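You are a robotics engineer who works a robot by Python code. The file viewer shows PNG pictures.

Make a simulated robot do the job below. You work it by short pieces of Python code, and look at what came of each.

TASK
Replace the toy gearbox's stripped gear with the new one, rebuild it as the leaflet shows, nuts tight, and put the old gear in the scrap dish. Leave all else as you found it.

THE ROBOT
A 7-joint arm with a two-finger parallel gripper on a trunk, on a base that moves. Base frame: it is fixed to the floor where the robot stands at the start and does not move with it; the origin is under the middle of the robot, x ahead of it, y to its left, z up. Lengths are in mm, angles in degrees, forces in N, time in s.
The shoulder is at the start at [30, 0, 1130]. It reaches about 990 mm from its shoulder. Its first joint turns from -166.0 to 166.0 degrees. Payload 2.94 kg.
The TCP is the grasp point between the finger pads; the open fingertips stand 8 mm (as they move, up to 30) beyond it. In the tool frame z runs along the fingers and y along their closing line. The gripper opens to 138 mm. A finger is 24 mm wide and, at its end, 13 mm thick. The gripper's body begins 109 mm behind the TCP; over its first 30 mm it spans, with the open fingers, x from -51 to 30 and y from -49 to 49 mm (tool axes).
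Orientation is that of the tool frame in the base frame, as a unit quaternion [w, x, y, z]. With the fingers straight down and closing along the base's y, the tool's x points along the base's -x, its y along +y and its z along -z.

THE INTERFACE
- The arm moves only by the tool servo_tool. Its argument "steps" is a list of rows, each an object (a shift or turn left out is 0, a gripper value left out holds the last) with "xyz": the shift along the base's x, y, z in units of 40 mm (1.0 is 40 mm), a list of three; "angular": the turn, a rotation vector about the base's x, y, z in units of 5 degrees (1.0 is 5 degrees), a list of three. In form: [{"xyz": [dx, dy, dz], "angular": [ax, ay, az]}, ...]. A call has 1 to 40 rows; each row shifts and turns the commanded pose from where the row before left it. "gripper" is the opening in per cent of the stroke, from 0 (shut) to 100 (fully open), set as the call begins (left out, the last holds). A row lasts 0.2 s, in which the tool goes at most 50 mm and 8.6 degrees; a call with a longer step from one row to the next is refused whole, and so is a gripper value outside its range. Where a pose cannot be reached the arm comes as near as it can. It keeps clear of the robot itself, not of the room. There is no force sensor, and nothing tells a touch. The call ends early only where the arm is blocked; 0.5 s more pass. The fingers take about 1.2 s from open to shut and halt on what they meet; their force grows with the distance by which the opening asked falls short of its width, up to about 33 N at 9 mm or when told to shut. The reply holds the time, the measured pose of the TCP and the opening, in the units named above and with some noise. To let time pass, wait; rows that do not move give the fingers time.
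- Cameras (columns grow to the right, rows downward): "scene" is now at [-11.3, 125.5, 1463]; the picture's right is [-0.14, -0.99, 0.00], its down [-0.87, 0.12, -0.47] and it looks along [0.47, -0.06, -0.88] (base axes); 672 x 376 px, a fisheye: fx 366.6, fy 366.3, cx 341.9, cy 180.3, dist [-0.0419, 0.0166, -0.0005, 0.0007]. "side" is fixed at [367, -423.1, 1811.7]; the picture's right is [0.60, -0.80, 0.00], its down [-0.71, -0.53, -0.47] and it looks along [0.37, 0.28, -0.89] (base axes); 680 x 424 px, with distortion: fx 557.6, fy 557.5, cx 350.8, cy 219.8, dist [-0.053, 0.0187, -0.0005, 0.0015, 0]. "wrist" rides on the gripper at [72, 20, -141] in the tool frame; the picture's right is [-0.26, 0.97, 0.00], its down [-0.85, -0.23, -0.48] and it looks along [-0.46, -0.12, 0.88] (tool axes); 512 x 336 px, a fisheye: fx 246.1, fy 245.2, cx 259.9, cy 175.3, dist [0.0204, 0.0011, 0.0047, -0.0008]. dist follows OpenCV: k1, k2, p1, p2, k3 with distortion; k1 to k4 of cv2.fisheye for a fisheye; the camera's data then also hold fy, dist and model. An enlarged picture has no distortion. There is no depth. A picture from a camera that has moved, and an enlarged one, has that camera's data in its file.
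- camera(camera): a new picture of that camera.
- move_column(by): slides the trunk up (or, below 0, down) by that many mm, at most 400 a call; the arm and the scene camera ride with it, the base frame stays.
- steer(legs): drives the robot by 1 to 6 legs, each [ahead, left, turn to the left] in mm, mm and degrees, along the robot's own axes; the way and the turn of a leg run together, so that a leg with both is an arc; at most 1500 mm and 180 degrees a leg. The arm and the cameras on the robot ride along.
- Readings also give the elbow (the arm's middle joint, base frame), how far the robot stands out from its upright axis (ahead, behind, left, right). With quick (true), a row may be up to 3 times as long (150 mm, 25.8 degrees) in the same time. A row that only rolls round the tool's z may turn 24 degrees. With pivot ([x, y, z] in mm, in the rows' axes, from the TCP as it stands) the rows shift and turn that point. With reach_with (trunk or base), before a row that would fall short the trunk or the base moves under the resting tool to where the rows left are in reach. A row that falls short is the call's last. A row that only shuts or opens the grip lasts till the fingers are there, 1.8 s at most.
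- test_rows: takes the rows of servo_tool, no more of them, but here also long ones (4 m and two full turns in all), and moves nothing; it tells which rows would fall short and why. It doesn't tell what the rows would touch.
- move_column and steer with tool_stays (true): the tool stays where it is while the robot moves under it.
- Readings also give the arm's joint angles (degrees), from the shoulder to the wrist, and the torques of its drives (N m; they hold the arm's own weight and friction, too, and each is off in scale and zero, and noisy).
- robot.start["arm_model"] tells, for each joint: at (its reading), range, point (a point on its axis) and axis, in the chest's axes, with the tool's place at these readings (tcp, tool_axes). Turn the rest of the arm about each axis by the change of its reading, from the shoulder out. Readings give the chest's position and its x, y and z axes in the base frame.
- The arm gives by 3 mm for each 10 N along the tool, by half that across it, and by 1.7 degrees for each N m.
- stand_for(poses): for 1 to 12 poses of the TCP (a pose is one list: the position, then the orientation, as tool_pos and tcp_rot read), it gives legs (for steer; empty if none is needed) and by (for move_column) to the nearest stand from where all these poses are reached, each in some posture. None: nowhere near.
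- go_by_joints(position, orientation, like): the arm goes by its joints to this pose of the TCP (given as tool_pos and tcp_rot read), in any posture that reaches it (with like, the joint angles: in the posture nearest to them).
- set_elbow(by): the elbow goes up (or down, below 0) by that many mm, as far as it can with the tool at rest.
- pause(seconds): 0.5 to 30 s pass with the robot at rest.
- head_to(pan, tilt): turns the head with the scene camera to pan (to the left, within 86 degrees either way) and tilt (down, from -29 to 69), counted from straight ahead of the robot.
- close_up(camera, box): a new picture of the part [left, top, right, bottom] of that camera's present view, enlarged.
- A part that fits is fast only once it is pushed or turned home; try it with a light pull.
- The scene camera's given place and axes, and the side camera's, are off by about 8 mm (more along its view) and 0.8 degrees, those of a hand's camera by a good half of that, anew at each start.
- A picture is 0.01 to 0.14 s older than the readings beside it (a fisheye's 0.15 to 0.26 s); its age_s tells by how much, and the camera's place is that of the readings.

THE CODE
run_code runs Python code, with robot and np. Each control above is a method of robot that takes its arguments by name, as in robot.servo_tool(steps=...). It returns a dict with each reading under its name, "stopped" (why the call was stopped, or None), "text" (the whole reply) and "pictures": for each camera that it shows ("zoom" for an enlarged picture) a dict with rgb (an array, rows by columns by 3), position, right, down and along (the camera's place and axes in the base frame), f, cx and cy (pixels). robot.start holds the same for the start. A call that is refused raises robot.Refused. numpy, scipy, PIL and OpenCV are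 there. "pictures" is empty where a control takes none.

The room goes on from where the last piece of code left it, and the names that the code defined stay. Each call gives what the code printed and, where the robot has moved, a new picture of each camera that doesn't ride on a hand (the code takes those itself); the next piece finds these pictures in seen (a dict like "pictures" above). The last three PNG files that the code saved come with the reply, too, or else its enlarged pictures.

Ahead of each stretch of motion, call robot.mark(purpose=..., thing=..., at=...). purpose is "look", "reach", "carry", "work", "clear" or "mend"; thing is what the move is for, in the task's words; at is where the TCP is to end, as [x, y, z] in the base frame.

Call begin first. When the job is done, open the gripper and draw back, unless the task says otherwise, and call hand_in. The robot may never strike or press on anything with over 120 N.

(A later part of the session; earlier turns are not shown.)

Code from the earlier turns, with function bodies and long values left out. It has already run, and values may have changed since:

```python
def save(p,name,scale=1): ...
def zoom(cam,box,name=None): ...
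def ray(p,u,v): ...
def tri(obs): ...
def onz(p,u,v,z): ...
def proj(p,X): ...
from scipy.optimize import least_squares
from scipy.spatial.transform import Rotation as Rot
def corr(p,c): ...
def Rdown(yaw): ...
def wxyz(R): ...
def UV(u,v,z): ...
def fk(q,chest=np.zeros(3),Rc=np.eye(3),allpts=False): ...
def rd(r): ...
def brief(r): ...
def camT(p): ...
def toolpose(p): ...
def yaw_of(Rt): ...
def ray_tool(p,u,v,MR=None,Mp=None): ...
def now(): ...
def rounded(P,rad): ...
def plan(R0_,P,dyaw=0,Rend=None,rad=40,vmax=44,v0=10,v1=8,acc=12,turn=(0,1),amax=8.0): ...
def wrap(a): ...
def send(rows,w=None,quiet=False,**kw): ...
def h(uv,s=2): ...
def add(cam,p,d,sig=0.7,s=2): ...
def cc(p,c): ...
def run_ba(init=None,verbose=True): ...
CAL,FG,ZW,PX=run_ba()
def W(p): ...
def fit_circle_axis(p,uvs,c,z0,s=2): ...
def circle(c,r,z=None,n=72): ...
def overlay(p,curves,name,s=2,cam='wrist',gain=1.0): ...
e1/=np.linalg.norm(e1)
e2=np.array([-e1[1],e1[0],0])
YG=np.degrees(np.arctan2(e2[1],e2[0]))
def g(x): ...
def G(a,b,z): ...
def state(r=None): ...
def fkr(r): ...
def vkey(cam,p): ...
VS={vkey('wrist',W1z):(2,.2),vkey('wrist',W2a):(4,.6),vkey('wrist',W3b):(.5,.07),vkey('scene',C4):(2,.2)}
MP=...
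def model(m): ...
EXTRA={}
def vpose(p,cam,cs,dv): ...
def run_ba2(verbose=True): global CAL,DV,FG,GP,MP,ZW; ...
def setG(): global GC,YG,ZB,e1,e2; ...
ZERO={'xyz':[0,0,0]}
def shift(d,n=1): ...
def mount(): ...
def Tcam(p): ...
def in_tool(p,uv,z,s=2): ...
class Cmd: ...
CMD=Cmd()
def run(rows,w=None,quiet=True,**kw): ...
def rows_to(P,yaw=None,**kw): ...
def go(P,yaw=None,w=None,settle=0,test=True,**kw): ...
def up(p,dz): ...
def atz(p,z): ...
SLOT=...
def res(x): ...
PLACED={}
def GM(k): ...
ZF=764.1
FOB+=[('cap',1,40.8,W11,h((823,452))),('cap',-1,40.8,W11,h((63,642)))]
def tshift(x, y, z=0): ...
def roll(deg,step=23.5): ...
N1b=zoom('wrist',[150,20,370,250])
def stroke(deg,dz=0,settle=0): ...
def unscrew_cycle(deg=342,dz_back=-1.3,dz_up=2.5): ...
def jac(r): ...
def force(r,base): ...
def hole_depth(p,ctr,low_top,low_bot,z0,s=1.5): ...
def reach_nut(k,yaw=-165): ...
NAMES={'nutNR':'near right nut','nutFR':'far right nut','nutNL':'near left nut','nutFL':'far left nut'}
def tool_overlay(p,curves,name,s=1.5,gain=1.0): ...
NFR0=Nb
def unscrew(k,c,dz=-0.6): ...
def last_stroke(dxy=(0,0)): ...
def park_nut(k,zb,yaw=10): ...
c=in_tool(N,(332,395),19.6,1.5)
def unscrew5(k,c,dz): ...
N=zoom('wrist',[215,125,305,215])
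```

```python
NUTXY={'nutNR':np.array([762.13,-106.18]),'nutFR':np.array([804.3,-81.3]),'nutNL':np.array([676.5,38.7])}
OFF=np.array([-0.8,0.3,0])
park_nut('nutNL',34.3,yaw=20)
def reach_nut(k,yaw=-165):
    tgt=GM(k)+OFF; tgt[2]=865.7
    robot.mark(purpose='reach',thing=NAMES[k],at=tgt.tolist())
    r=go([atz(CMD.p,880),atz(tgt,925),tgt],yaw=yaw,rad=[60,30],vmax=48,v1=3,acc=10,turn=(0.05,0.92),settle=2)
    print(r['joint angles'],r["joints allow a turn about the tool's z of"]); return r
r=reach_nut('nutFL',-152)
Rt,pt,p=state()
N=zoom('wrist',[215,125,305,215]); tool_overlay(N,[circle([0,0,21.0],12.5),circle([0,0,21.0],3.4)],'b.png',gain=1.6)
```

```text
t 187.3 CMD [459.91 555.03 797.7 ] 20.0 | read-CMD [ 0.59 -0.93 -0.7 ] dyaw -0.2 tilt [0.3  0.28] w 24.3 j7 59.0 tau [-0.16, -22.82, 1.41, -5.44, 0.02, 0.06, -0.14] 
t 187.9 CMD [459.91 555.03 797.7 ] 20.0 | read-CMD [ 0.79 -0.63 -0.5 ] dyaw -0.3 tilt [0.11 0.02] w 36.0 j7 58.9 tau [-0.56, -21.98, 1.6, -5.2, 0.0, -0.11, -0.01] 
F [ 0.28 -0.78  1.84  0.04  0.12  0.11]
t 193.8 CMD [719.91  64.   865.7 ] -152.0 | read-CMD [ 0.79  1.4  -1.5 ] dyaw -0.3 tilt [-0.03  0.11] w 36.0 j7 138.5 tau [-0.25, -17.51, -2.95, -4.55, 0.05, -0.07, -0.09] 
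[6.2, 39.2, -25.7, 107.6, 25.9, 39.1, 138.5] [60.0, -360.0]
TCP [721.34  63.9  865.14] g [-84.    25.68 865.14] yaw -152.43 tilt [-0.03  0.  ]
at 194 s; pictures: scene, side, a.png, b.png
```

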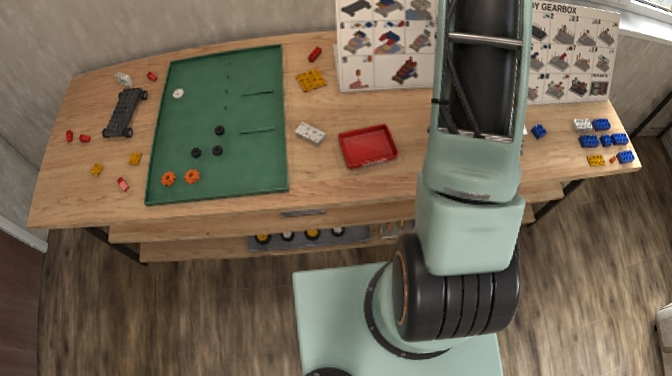

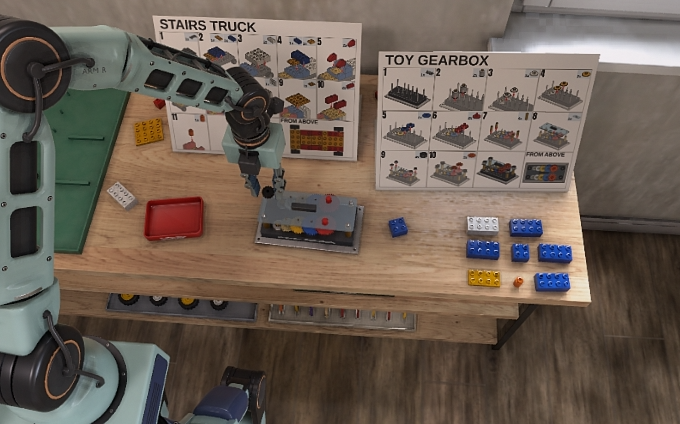

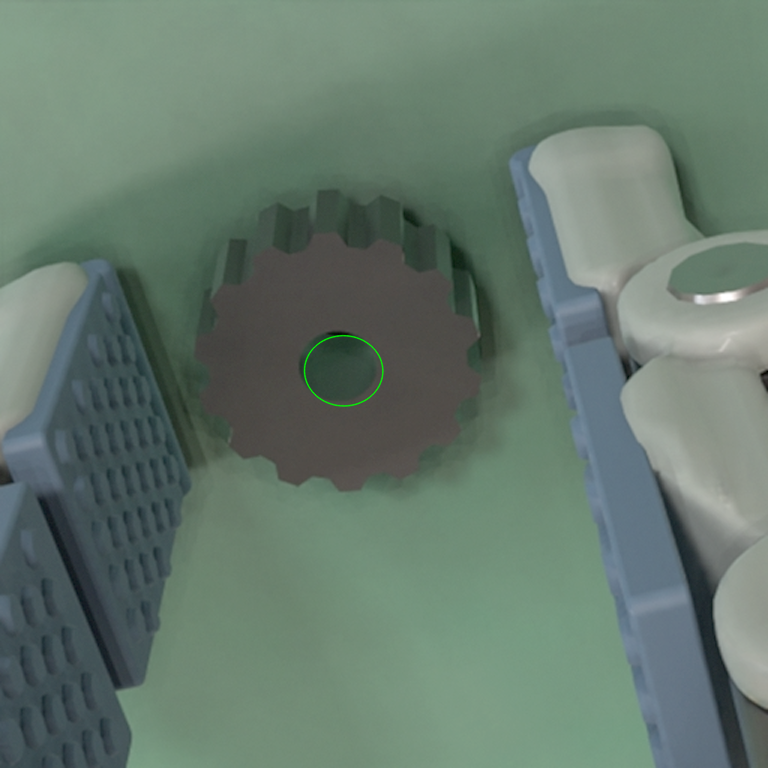

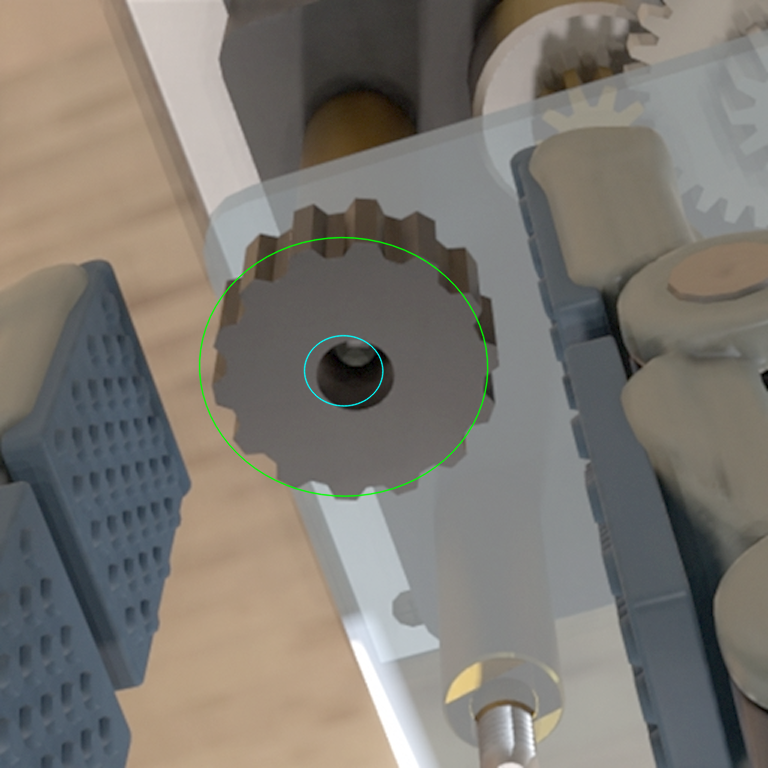

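```python
c=in_tool(N,(355,375),20.4,1.5); print(c)
NFL0=zoom('wrist',[120,60,400,300])
def unscrew5(k,c,dz):
    robot.mark(purpose='work',thing=NAMES[k]+' (unscrew)',at=up(CMD.p,6).tolist())
    for i in range(5):
        if i:
            b=run([ZERO],w=34)['joint torques']; run(stroke(-342,0.2))
        run([ZERO],w=10)
        rows=stroke(342,0.8 if i<4 else 2.8,settle=1 if i==4 else 0)
        if i==0:
            d=tshift(c[0],c[1],dz)/40; rows[0]['xyz']=[float(a+b_) for a,b_ in zip(rows[0]['xyz'],d)]
        r=run(rows)
    F=force(r,b); print('F',F); return r,F
print(robot.test_rows(steps=stroke(342))['text'])
r,F=unscrew5('nutFL',c*0.5,0.0)
N=zoom('wrist',[215,125,305,215]); tool_overlay(N,[circle([0,0,21.0],3.4)],'a.png',gain=1.6)
Rt,pt,p=state()
```

```text
[-0.4   0.96 20.4 ]
every row is in reach
t 194.6 CMD [719.91  64.   865.7 ] -152.0 | read-CMD [ 0.29 -1.3  -0.9 ] dyaw -0.3 tilt [0. 0.] w 24.3 j7 138.5 tau [-0.98, -17.63, -1.26, -4.23, 0.44, 0.37, -0.11] 
t 198.2 CMD [719.96  63.48 866.5 ] 190.0 | read-CMD [0.24 0.92 0.2 ] dyaw -0.2 tilt [ 0.24 -0.09] w 24.3 j7 -141.4 tau [0.29, -17.3, 6.7, -4.38, -0.17, 0.03, -0.06] 
t 198.8 CMD [719.96  63.48 866.5 ] 190.0 | read-CMD [0.64 0.62 0.4 ] dyaw -0.2 tilt [ 0.24 -0.09] w 33.6 j7 -141.5 tau [-0.46, -16.5, 5.88, -4.15, 0.07, 0.16, -0.02] 
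t 202.3 CMD [719.96  63.48 866.7 ] -152.0 | read-CMD [-0.16  0.62 -0.1 ] dyaw -0.5 tilt [-0.3   0.28] w 33.6 j7 138.0 tau [-0.53, -16.96, -2.89, -4.22, -0.07, 0.0, -0.08] 
t 203.1 CMD [719.96  63.48 866.7 ] -152.0 | read-CMD [-0.26  0.62 -0.2 ] dyaw -0.3 tilt [-0.19  0.31] w 24.4 j7 137.9 tau [0.07, -17.36, -2.72, -4.37, 0.0, -0.05, -0.02] 
t 206.7 CMD [719.96  63.48 867.5 ] 190.0 | read-CMD [ 0.44  0.82 -0.8 ] dyaw -0.0 tilt [-0.22 -0.13] w 24.4 j7 -141.9 tau [0.77, -17.57, 6.4, -6.37, -1.06, -0.41, -0.04] 
t 207.3 CMD [719.96  63.48 867.5 ] 190.0 | read-CMD [ 0.84 -1.08  0.4 ] dyaw -0.2 tilt [-0.13  0.22] w 34.3 j7 -142.3 tau [0.16, -16.13, 6.36, -3.32, 0.14, -0.1, -0.1] 
t 211.0 CMD [719.96  63.48 867.7 ] -152.0 | read-CMD [ 1.44  0.42 -1.  ] dyaw -0.3 tilt [-0.17  0.2 ] w 34.2 j7 139.7 tau [0.05, -17.44, -2.42, -4.99, 0.08, 0.16, -0.08] 
t 211.7 CMD [719.96  63.48 867.7 ] -152.0 | read-CMD [ 1.24 -0.18 -1.6 ] dyaw -0.3 tilt [-0.17  0.2 ] w 23.9 j7 139.6 tau [-0.02, -17.97, -2.81, -4.5, -0.06, -0.06, 0.05] 
t 215.3 CMD [719.96  63.48 868.5 ] 190.0 | read-CMD [ 0.84  0.82 -0.8 ] dyaw -0.1 tilt [-0.12  0.1 ] w 23.9 j7 -142.1 tau [1.16, -17.9, 6.05, -5.97, -1.03, -0.31, -0.05] 
t 215.9 CMD [719.96  63.48 868.5 ] 190.0 | read-CMD [ 0.54 -0.28 -0.9 ] dyaw -0.1 tilt [0. 0.] w 34.1 j7 -142.1 tau [-0.46, -16.44, 5.95, -3.29, -0.06, -0.05, -0.02] 
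t 219.7 CMD [719.96  63.48 868.7 ] -152.0 | read-CMD [ 1.14 -0.28  0.9 ] dyaw -0.3 tilt [-0.03  0.11] w 34.1 j7 139.1 tau [-0.45, -17.88, -1.98, -4.59, 0.07, 0.12, -0.1] 
t 220.4 CMD [719.96  63.48 868.7 ] -152.0 | read-CMD [ 1.14 -0.38  1.  ] dyaw -0.3 tilt [-0.03  0.11] w 24.4 j7 139.1 tau [0.12, -17.28, -2.8, -4.52, -0.07, 0.0, -0.01] 
t 224.0 CMD [719.96  63.48 869.5 ] 190.0 | read-CMD [-0.36  0.32  0.  ] dyaw -0.1 tilt [0.11 0.01] w 24.4 j7 -141.9 tau [0.37, -15.04, 5.31, -3.78, -0.29, 0.23, -0.05] 
t 224.5 CMD [719.96  63.48 869.5 ] 190.0 | read-CMD [ 0.74  0.92 -0.8 ] dyaw -0.1 tilt [0.11 0.01] w 33.3 j7 -141.9 tau [-0.86, -16.68, 5.83, -3.51, 0.01, -0.11, -0.06] 
t 228.2 CMD [719.96  63.48 869.7 ] -152.0 | read-CMD [ 0.54  0.92 -0.5 ] dyaw -0.5 tilt [-0.28  0.17] w 33.3 j7 139.4 tau [0.15, -18.22, -2.6, -4.98, -0.03, -0.06, -0.08] 
t 228.9 CMD [719.96  63.48 869.7 ] -152.0 | read-CMD [ 0.44  0.92 -0.5 ] dyaw -0.5 tilt [-0.28  0.17] w 24.4 j7 139.5 tau [-0.01, -17.66, -2.74, -4.82, -0.09, -0.14, -0.07] 
t 232.6 CMD [719.96  63.48 872.5 ] 190.0 | read-CMD [-0.06 -0.88  0.  ] dyaw -0.0 tilt [-0.02  0.23] w 24.4 j7 -142.7 tau [0.42, -16.81, 5.93, -3.55, -0.18, -0.03, -0.03] 
F [ 0.29 -1.46  0.5   0.13 -0.04 -0.04]
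TCP [721.28  63.54 872.66] g [-83.71  25.44 872.66] yaw -170.01 tilt [-0.26  0.14]
at 233 s; pictures: scene, side, a.png
```

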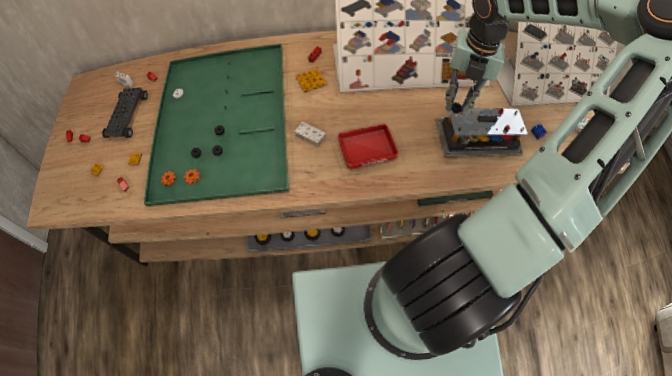

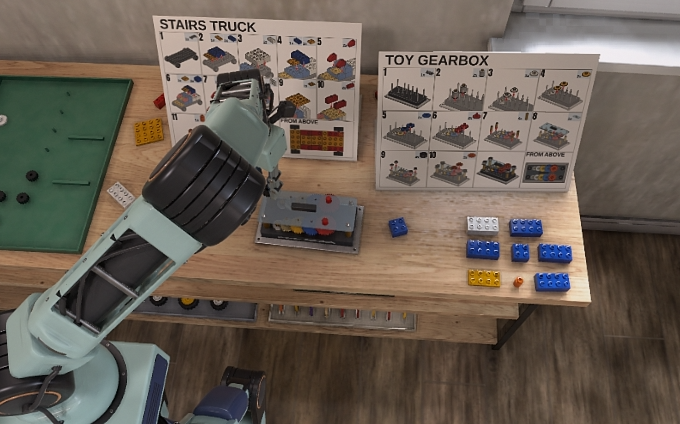

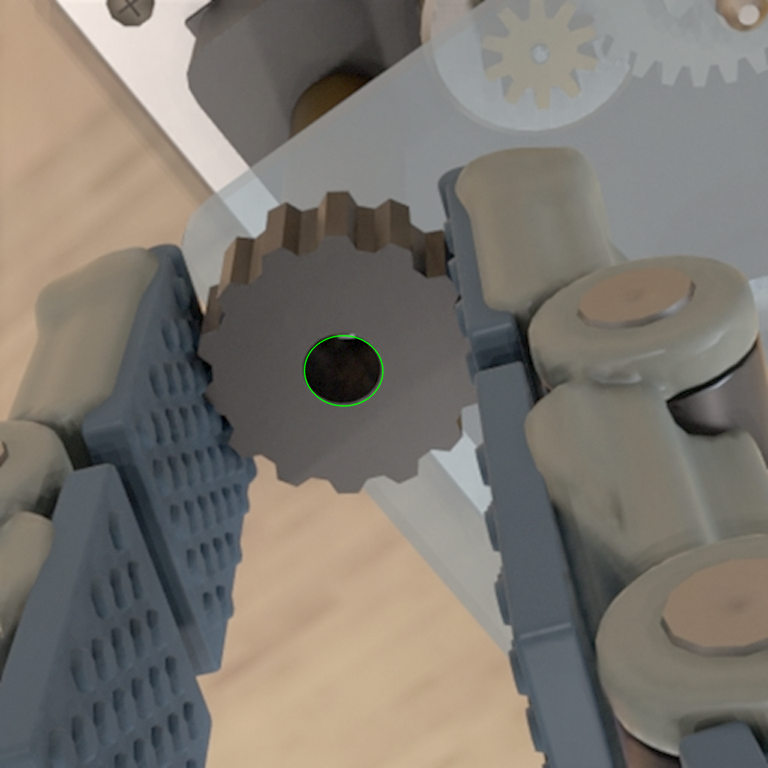

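```python
NUTXY['nutFL']=CMD.p[:2].copy()
park_nut('nutFL',34.2,yaw=20)
tgt=G(0,0,865.2)+OFF
YP=YG-90
robot.mark(purpose='reach',thing='cover plate',at=tgt.tolist())
rows=rows_to([atz(CMD.p,880),atz(tgt,925),tgt],yaw=YP,rad=[60,30],vmax=48,v1=3,acc=10,turn=(0.05,0.9))+[ZERO]*2
print(robot.test_rows(steps=rows)['text'])
r=run(rows[:3]); r=run(rows[3:],w=22)
Rt,pt,p=state()
PL0=zoom('wrist',[170,20,350,200]); 
overlay(PL0,[GM('pinN1'),GM('pinN2'),GM('pinF1'),GM('pinF2'),GM('motN'),GM('motF'),GM('pinF3'),GM('pinN3')],'b.png')
PL0b=zoom('wrist',[170,130,350,310]); save(PL0b,'c.png',2)
```

```text
t 239.0 CMD [429.95 601.15 797.6 ] 20.0 | read-CMD [-1.25 -1.15 -0.6 ] dyaw -0.1 tilt [-0.02  0.11] w 24.4 j7 63.9 tau [0.06, -22.79, 2.02, -6.42, 0.04, 0.08, -0.1] 
t 239.5 CMD [429.95 601.15 797.6 ] 20.0 | read-CMD [ 0.95  0.35 -1.5 ] dyaw -0.1 tilt [0. 0.] w 36.0 j7 63.8 tau [-0.29, -23.82, 2.11, -5.61, 0.07, -0.08, 0.0] 
F [ 0.48 -0.14 -0.38 -0.06  0.11  0.09]
every row is in reach
t 241.1 CMD [436.57 587.9  865.77] 17.9 | read-CMD [ 0.13  0.9  -1.47] dyaw -0.3 tilt [ 0.13 -0.1 ] w 36.0 j7 64.6 tau [-0.77, -22.35, 1.74, -6.24, 0.05, 0.09, -0.12] 
t 245.2 CMD [740.72 -21.28 865.2 ] -59.7 | read-CMD [ 0.58 -1.02  0.  ] dyaw -0.3 tilt [-0.27 -0.24] w 22.0 j7 53.9 tau [-0.7, -18.6, -0.3, -4.7, 0.07, -0.02, -0.06] 
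TCP [742.34 -22.13 865.76] g [  0.89   0.43 865.76] yaw -59.97 tilt [-0.11 -0.24]
at 245 s; pictures: scene, side, a.png, b.png, c.png
```

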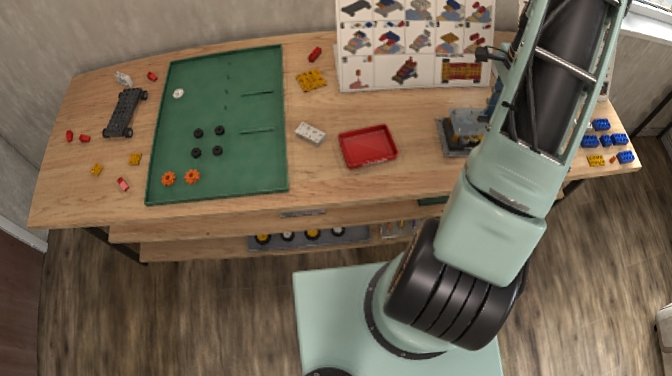

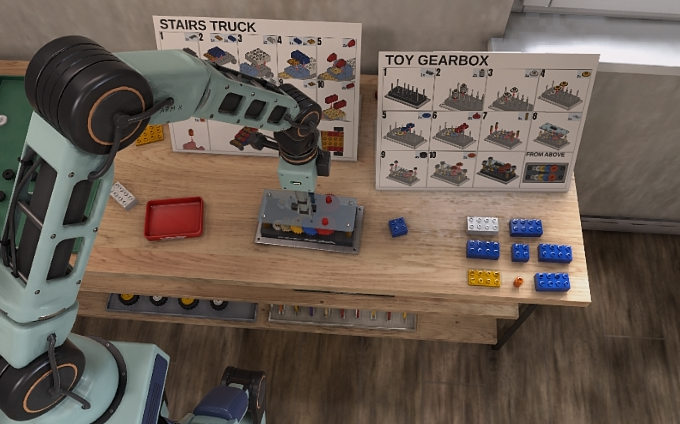

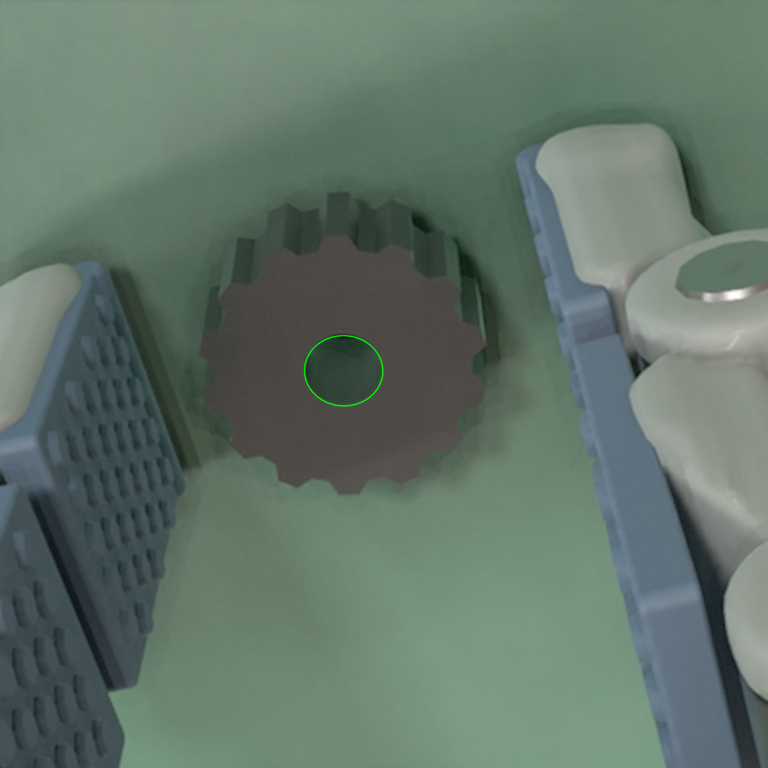

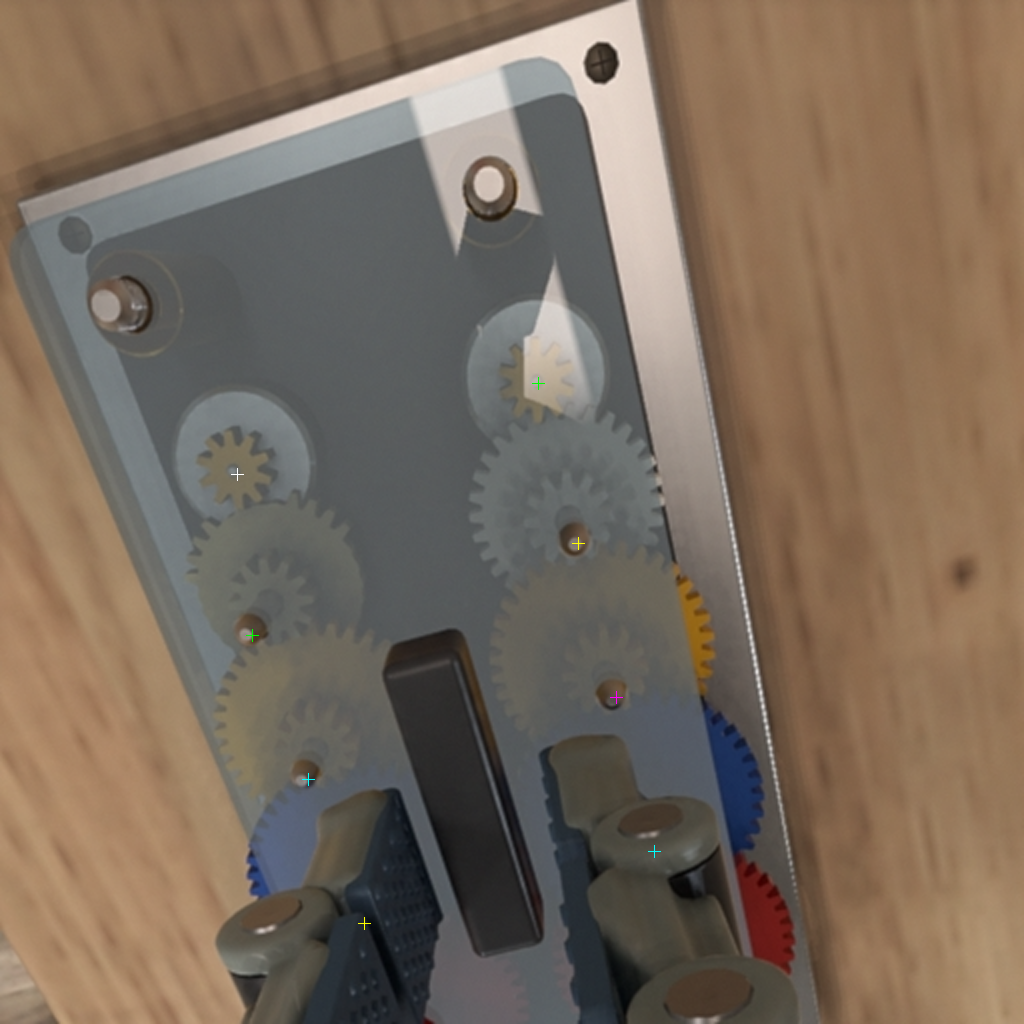

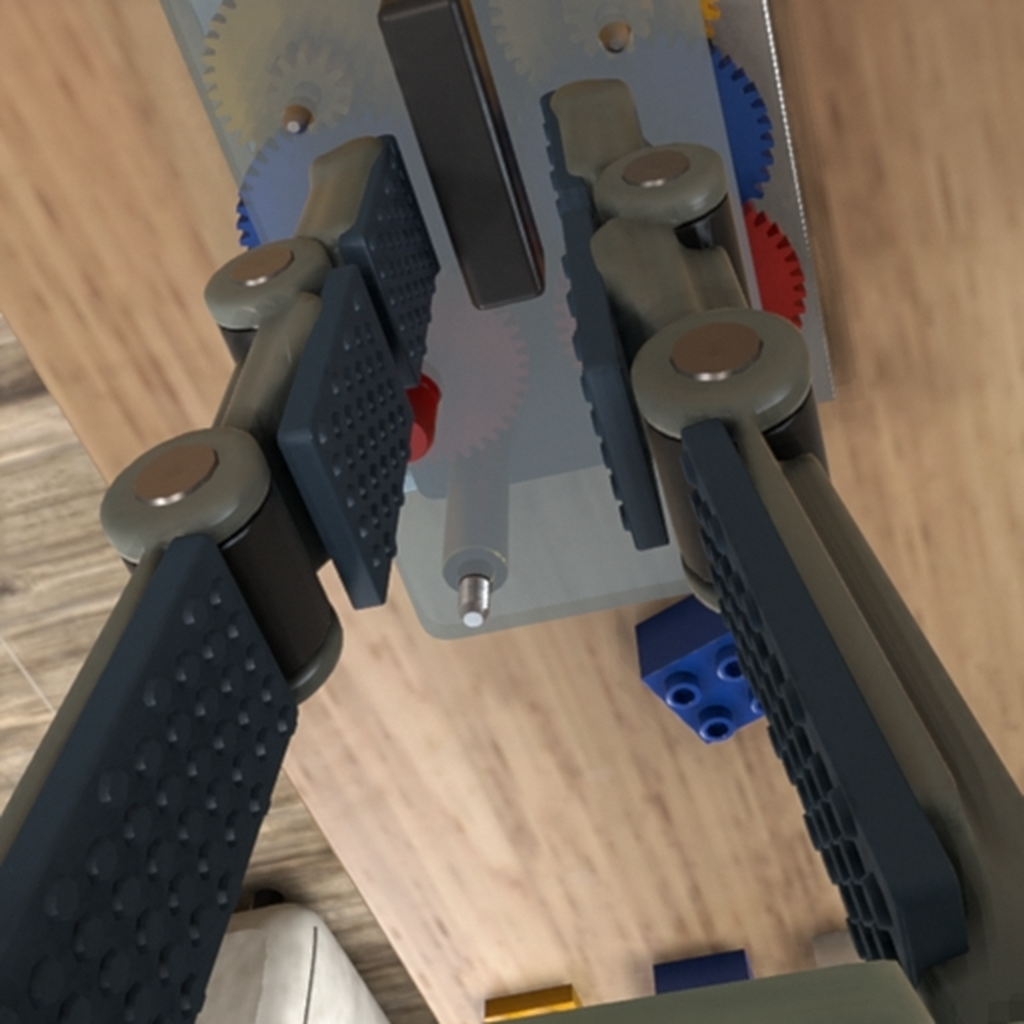

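```python
MP['zst']=72.5
for f_,sv in (('N',-1),('F',1)):
    for l_,su in (('L',-1),('R',1)):
        EXTRA['stud'+f_+l_]=(lambda m,su=su,sv=sv:(su*m['a'],sv*m['b'],m['zst']))
add('wrist',PL0,{'studNL':(104,305),'studFL':(489,184),'pinN1':(246,635),'pinN2':(303,780),'pinF1':(575,544),'pinF2':(613,699),'motN':(233,470),'scrFL':(601,62),'scrNL':(75,235),'baseNL':(19,204),'knot':(963,573)},0.5)
add('wrist',PL0b,{'studNR':(472,619),'pinN2':(294,127),'pinF2':(617,42)},0.5)
add('wrist',NFR0,{'studNR':(586,604),'scrFR':(502,289),'baseFR':(510,254),'baseFL':(33,553),'scrFL':(58,561),'nutFR':(491,476),'pinF3':(273,576),'nutFL':(10,734),'nutNL':(133,830),'knot':(172,296)},0.5)
FOB+=[('cap',1,22.0,PL0,h((650,821))),('cap',-1,22.0,PL0,h((272,916)))]
VS[vkey('wrist',PL0)]=(.7,.1); VS[vkey('wrist',NFR0)]=(.7,.1)
run_ba2(); setG()
def MODEL():
    X=model(MP); X.update({k:np.array(f(MP),float) for k,f in EXTRA.items()}); return X
def GM(k):
    v=MODEL()[k]; return G(v[0],v[1],ZB+v[2])
def pnp(obs,show=True):
    """obs: list of (pic,{name:uv},scale); gives the tool's true pose against the gearbox model"""
    p0=obs[0][0]; Rt,pt=toolpose(p0); X={k:GM(k) for o in obs for k in o[1]}
    def res(dv,det=False):
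        out=[]
        for p,d,s in obs:
            q=vpose(p,'wrist',CAL[2],dv)
            for k,uv in d.items(): out+=list((proj(q,X[k])-h(uv,s))/0.5)
        return np.array(out+list(dv[:3]/2.0)+list(dv[3:]/0.1))
    s_=least_squares(res,np.zeros(6),loss='soft_l1'); dv=s_.x
    R=Rot.from_rotvec(np.radians(dv[3:])).as_matrix()@Rt; p=pt+dv[:3]
    if show: print('PnP TCP g',g(p),'yaw-YG',round(wrap(yaw_of(R)-YG),2),'tilt',np.degrees(R[:2,2]),'| true-CMD',p-CMD.p,'cam err',dv,'maxres px',round(abs(s_.fun[:-6]).max()/2,2))
    return R,p
R_,p_=pnp([(PL0,{'studNL':(104,305),'studFL':(489,184),'pinN1':(246,635),'pinN2':(303,780),'pinF1':(575,544),'pinF2':(613,699),'scrFL':(601,62)},2),(PL0b,{'studNR':(472,619)},2)])
for uv in [(388,677),(457,659),(478,952),(540,939)]: print(in_tool(PL0,uv,p_[2]-843.3))
```

```text
cost 150.0 437
[[-2.19 -1.77  5.33 -0.07 -0.57 -0.02]
 [ 9.49  2.16 -9.91 -0.73  0.29 -1.21]
 [ 2.72 -4.79  0.73  0.38  0.11  0.27]]
sd wrist [0.23 0.35 0.71 0.08 0.07 0.05]
fg [ 13.16  14.13 -28.02  11.98   0.58   7.97] {22.0: 20.81, 40.8: 21.75, 45.8: 21.51}
mount [  75.03   23.64 -138.08]
{'a': 84.11, 'b': 25.03, 'zn': 77.33, 'u0': -58.97, 'u1': -38.99, 'u2': -15.04, 'u3': 12.03, 'u4': 39.11, 'zp': 65.8, 'zs': 76.58, 'zm': 40.07, 'sa': 100.12, 'sb': 47.58, 'ca': 107.35, 'cb': 55.38, 'ku': 3.67, 'kv': 100.88, 'kz': -9.42, 'zst': 71.64}
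GP [741.45 -21.37 767.68  30.28] [0.39 0.4  0.95 0.08]
[583.0, -89.2, 1172.3] [ 0.57  2.47 -0.17 -0.13  0.18  0.09]
[714.5, -140.3, 1035.9] [ 0.16  0.11  0.58 -0.07  0.16  0.09]
[701.2, -135.4, 1008.7] [-0.11  0.88  0.62  0.   -0.06 -0.01]
[145.4, 88.8, 1463.0] [ 0.83  0.47 -0.29  0.06 -0.    0.11]
[802.5, -116.0, 1006.3] [ 0.42 -0.13 -0.18 -0.05  0.07 -0.01]
[835.8, -89.1, 1007.7] [-0.53 -0.51  0.93 -0.    0.04  0.02]
[831.0, -136.5, 1007.6] [ 0.27  0.08  0.26 -0.01  0.04 -5.1 ]
[723.9, 50.8, 1006.5] [ 0.71  0.3  -0.71 -0.01  0.12  0.36]
[883.0, -83.7, 1008.0] [-1.25 -1.19 -1.15 -0.    0.    0.01]
  res baseNR side [-1.48 -0.38]
  res baseNR scene [-0.43 -2.62]
  res pinN3 wrist [ 0.46 -1.47]
  res pinF1 wrist [1.9  1.32]
  res baseNL wrist [-1.44 -0.58]
  res baseFL wrist [-1.88  0.3 ]
  res tipB (1, 138) [2.02 0.59]
PnP TCP g [  1.18   1.17 865.  ] yaw-YG -89.82 tilt [-0.12 -0.26] | true-CMD [ 2.33 -0.52 -0.2 ] cam err [ 0.71  0.33 -0.76 -0.02  0.01  0.43] maxres px 0.82
[31.33 -5.92 21.7 ]
[31.22  4.25 21.7 ]
[-15.65  -6.24  21.7 ]
[-15.97   3.94  21.7 ]
at 245 s; pictures: none, as the robot has not moved
```

```python
VS[vkey('wrist',N1b)]=(1,5)
b=run(shift(-0.9*e2-0.5*e1))['joint torques']
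r=run([ZERO],w=0); print('F',force(r,b))
PLG=zoom('wrist',[170,20,350,200]); save(PLG,'a.png',2)
PLATE_GRIP=(CMD.p.copy(),CMD.yaw)
robot.mark(purpose='carry',thing='cover plate',at=UV(-119.6,741.8,808).tolist())
r=run(shift([0,0,3],2)+shift([0,0,14],3)+shift([0,0,12],1)+[ZERO]*2); print('F',force(r,b))
PLH=zoom('wrist',[170,20,350,200]); save(PLH,'b.png',2)
S=zoom('side',[250,170,370,250]); save(S,'c.png',1.5)
```

```text
t 245.5 CMD [739.69 -21.3  865.2 ] -59.7 | read-CMD [ 1.61 -0.9   0.  ] dyaw -0.3 tilt [-0.27 -0.24] w 22.0 j7 53.9 tau [-0.48, -19.11, -0.85, -4.71, 0.03, 0.04, 0.01] 
t 246.5 CMD [739.69 -21.3  865.2 ] -59.7 | read-CMD [ 1.81 -1.1  -1.3 ] dyaw -0.3 tilt [-0.27 -0.24] w 12.1 j7 53.9 tau [-0.23, -18.47, 0.17, -5.27, 0.1, -0.03, -0.08] 
F [ 0.7   0.31 -0.9   0.09  0.06  0.08]
t 248.3 CMD [739.69 -21.3  894.2 ] -59.7 | read-CMD [ 2.11  0.9  -1.2 ] dyaw -0.3 tilt [-0.27 -0.24] w 12.1 j7 54.0 tau [-0.2, -17.95, -0.43, -5.94, 0.03, 0.12, -0.04] 
F [ 0.66 -0.1  -0.47  0.06  0.15  0.04]
at 248 s; pictures: scene, side, a.png, b.png, c.png
```

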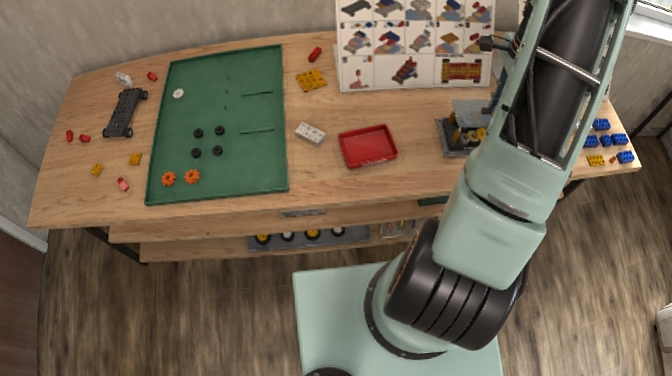

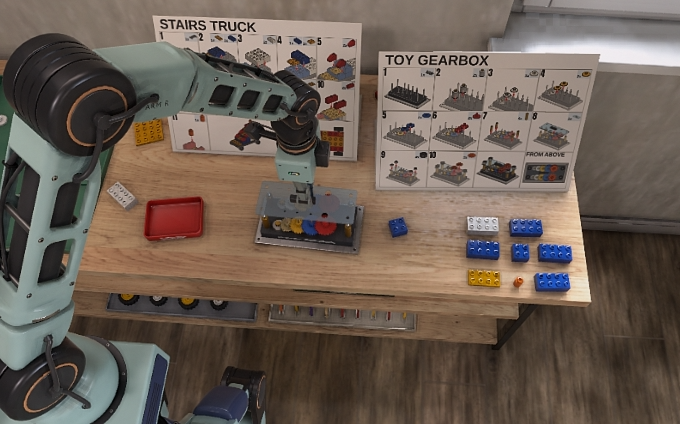

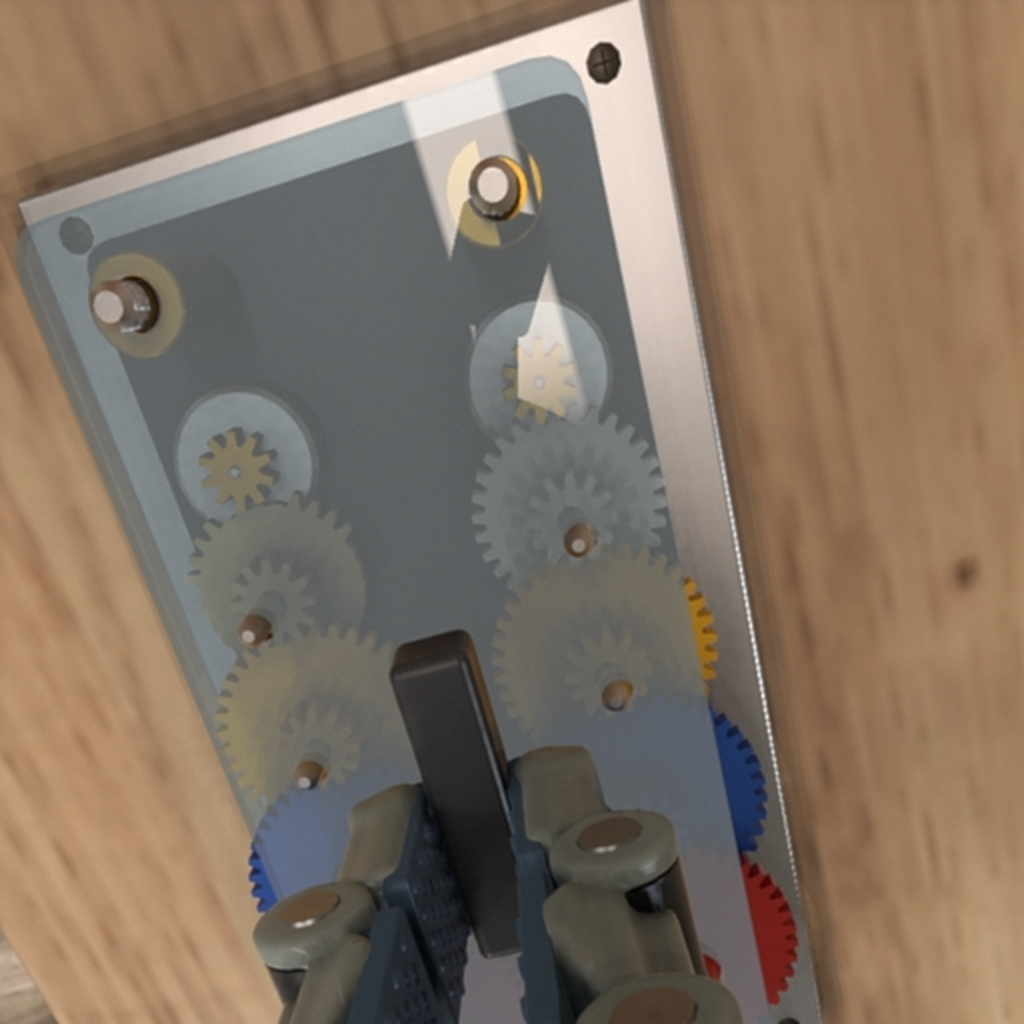

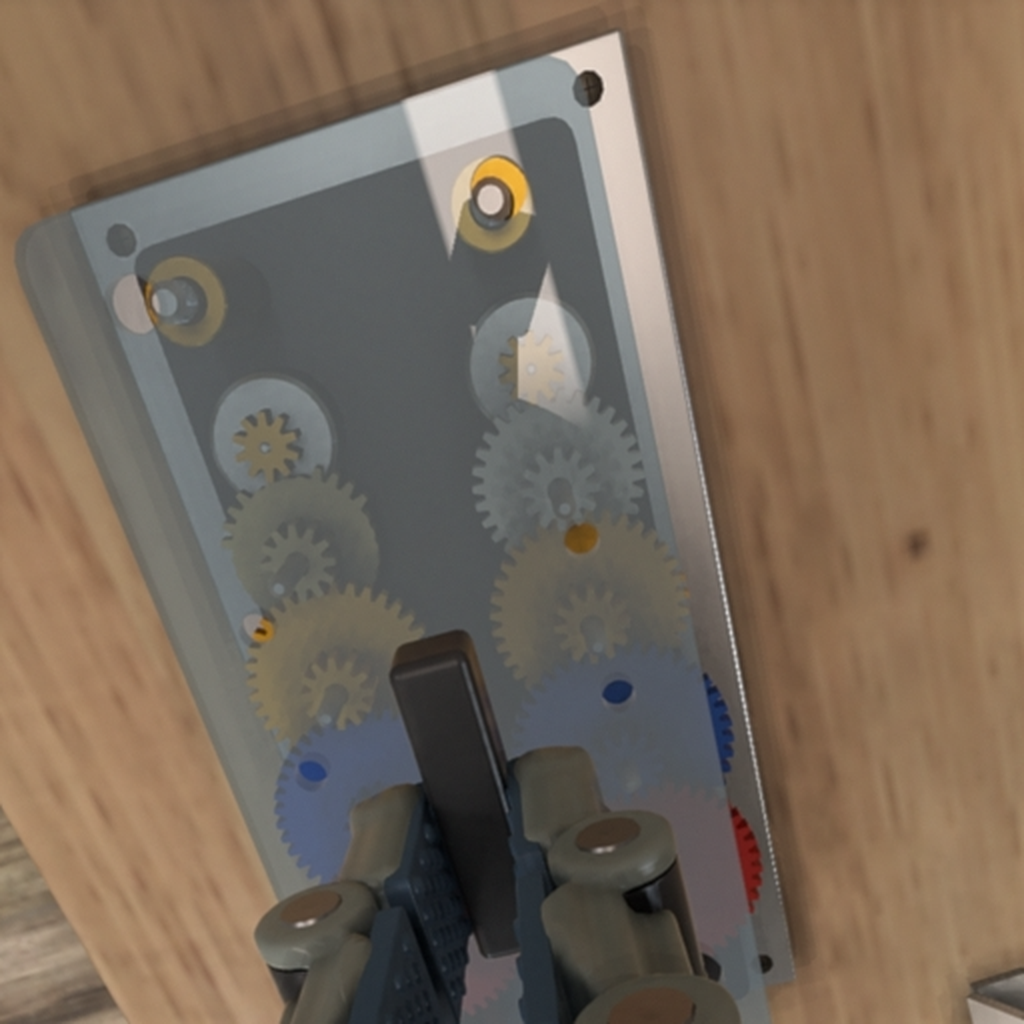

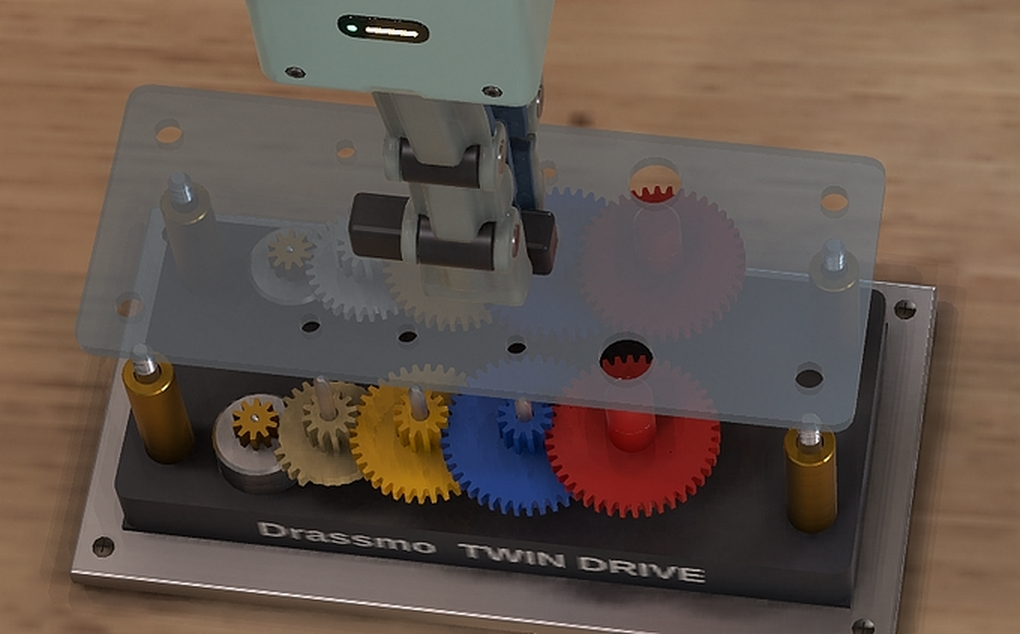

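```python
tgt=UV(-119.6,741.8,807.6)
r=go([atz(CMD.p,915),UV(120,655,905),atz(tgt,880),tgt],yaw=33.55,rad=[18,150,50],vmax=44,v1=3,acc=9,turn=(0.08,0.85))
PLACED['plate']=(CMD.p.copy(),CMD.yaw)
P1z=zoom('wrist',[170,20,350,200]); save(P1z,'a.png',1.5)
robot.mark(purpose='clear',thing='cover plate',at=atz(CMD.p,850).tolist())
r2=run([ZERO],w=24); print('F',force(r,r2['joint torques']))
P2z=zoom('wrist',[170,20,350,200]); save(P2z,'b.png',1.5)
S5=zoom('side',[262,195,352,250]); save(S5,'c.png',2)
C9=zoom('scene',[440,95,525,160])
```

```text
t 252.7 CMD [556.99 504.32 807.6 ] 33.5 | read-CMD [1.31 0.78 0.3 ] dyaw -0.4 tilt [-0.07  0.22] w 12.1 j7 38.9 tau [0.19, -20.52, 2.74, -5.34, 0.16, 0.24, -0.15] 
t 253.2 CMD [556.99 504.32 807.6 ] 33.5 | read-CMD [ 1.31  0.28 -0.9 ] dyaw -0.4 tilt [ 0.1  -0.33] w 23.9 j7 39.1 tau [-0.49, -22.6, 2.68, -5.48, 0.04, 0.04, -0.04] 
F [ 0.23 -0.6  -2.23  0.04  0.21  0.08]
at 253 s; pictures: scene, side, a.png, b.png, c.png
```

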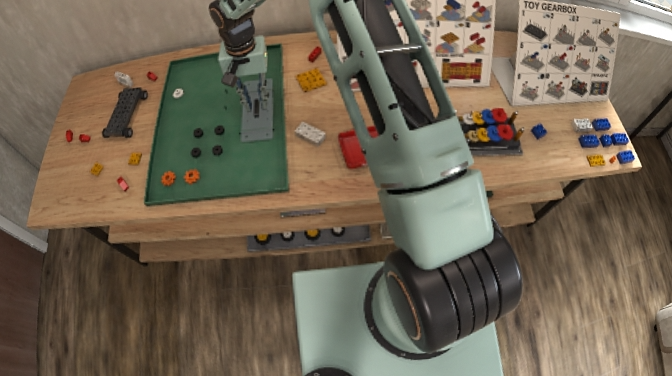

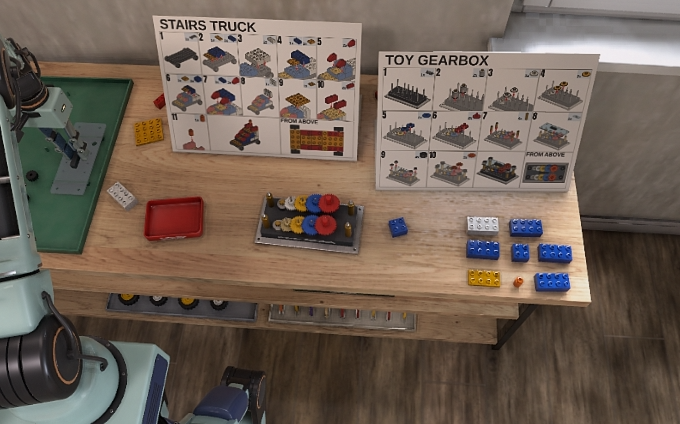

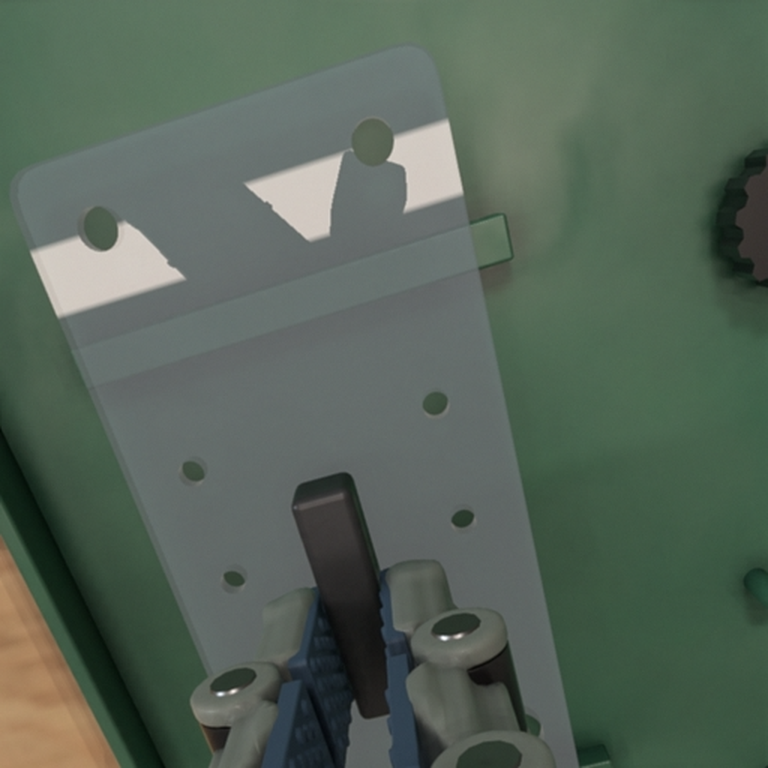

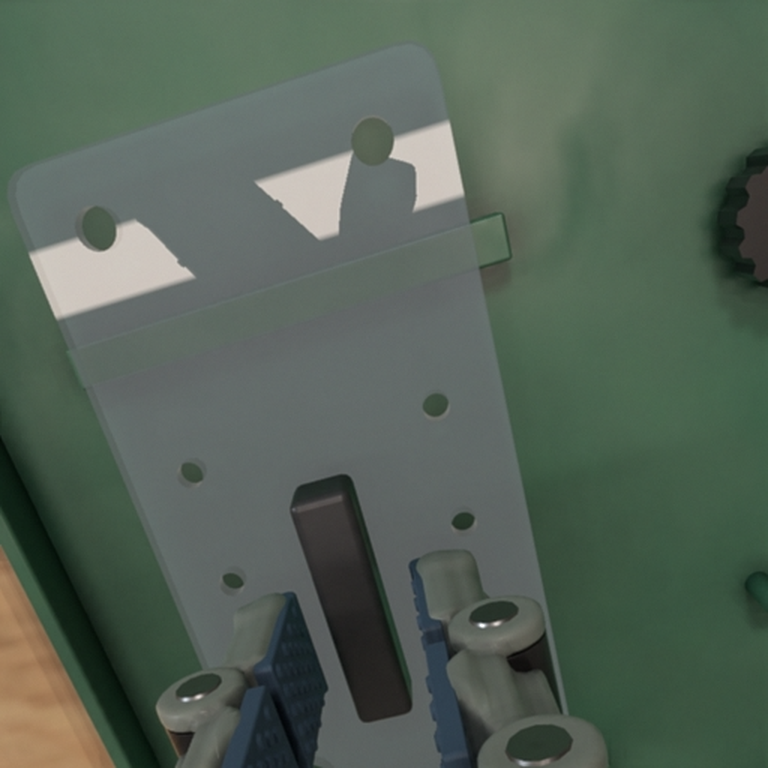

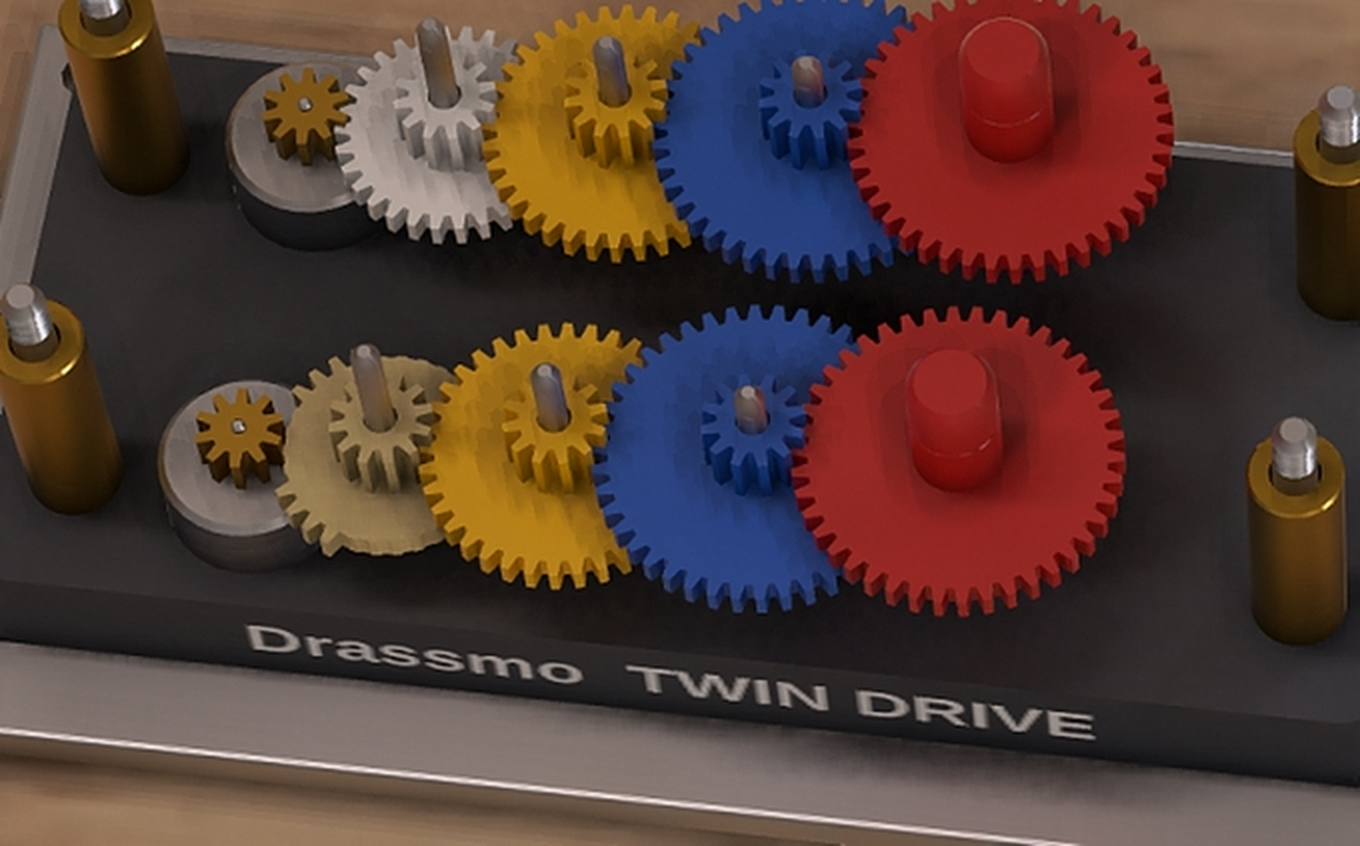

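```python
q=cc(S5,CAL[0])
def z_on_axis(q,u,v,uv,s=2):
    zs=np.arange(780,850,0.05); P=np.array([G(u,v,z) for z in zs]); d=np.linalg.norm(proj(q,P)-h(uv,s),axis=1); i=d.argmin(); return round(zs[i],1),round(d[i],1)
for nme,u,uvs in [('white',-39,[(366,351),(381,418),(388,450)]),('yellow',-15,[(544,371),(555,422),(560,450)]),('blue',12,[(750,394),(755,422),(759,453)]),('red',39.1,[(950,382),(959,455)]),('mot',-59,[(238,426),(240,432)]),('stud',84.1,[(1294,431),(1296,470)])]:
    print(nme,[z_on_axis(q,u,-25,uv) for uv in uvs])
print(ZB+MP['zp'],ZB+MP['zst'])
overlay(S5,[circle(G(-39,-25,806),16),circle(G(-15,-25,811),19),circle(G(12,-25,816),22),circle(G(39.1,-25,821),22),circle(G(-39,-25,816),7),circle(G(-15,-25,821),7),circle(G(12,-25,826),7)],'a.png',cam='side')
```

```text
white [(np.float64(832.7), np.float64(1.7)), (np.float64(813.7), np.float64(2.1)), (np.float64(804.4), np.float64(2.4))]
yellow [(np.float64(832.2), np.float64(3.1)), (np.float64(817.6), np.float64(2.6)), (np.float64(809.5), np.float64(2.9))]
blue [(np.float64(831.2), np.float64(2.0)), (np.float64(823.2), np.float64(1.7)), (np.float64(814.3), np.float64(2.0))]
red [(np.float64(840.3), np.float64(2.6)), (np.float64(819.4), np.float64(2.0))]
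mot [(np.float64(807.3), np.float64(2.8)), (np.float64(805.5), np.float64(2.6))]
stud [(np.float64(835.9), np.float64(2.7)), (np.float64(824.7), np.float64(2.3))]
833.4809926276149 839.3185627574503
at 253 s; pictures: a.png
```

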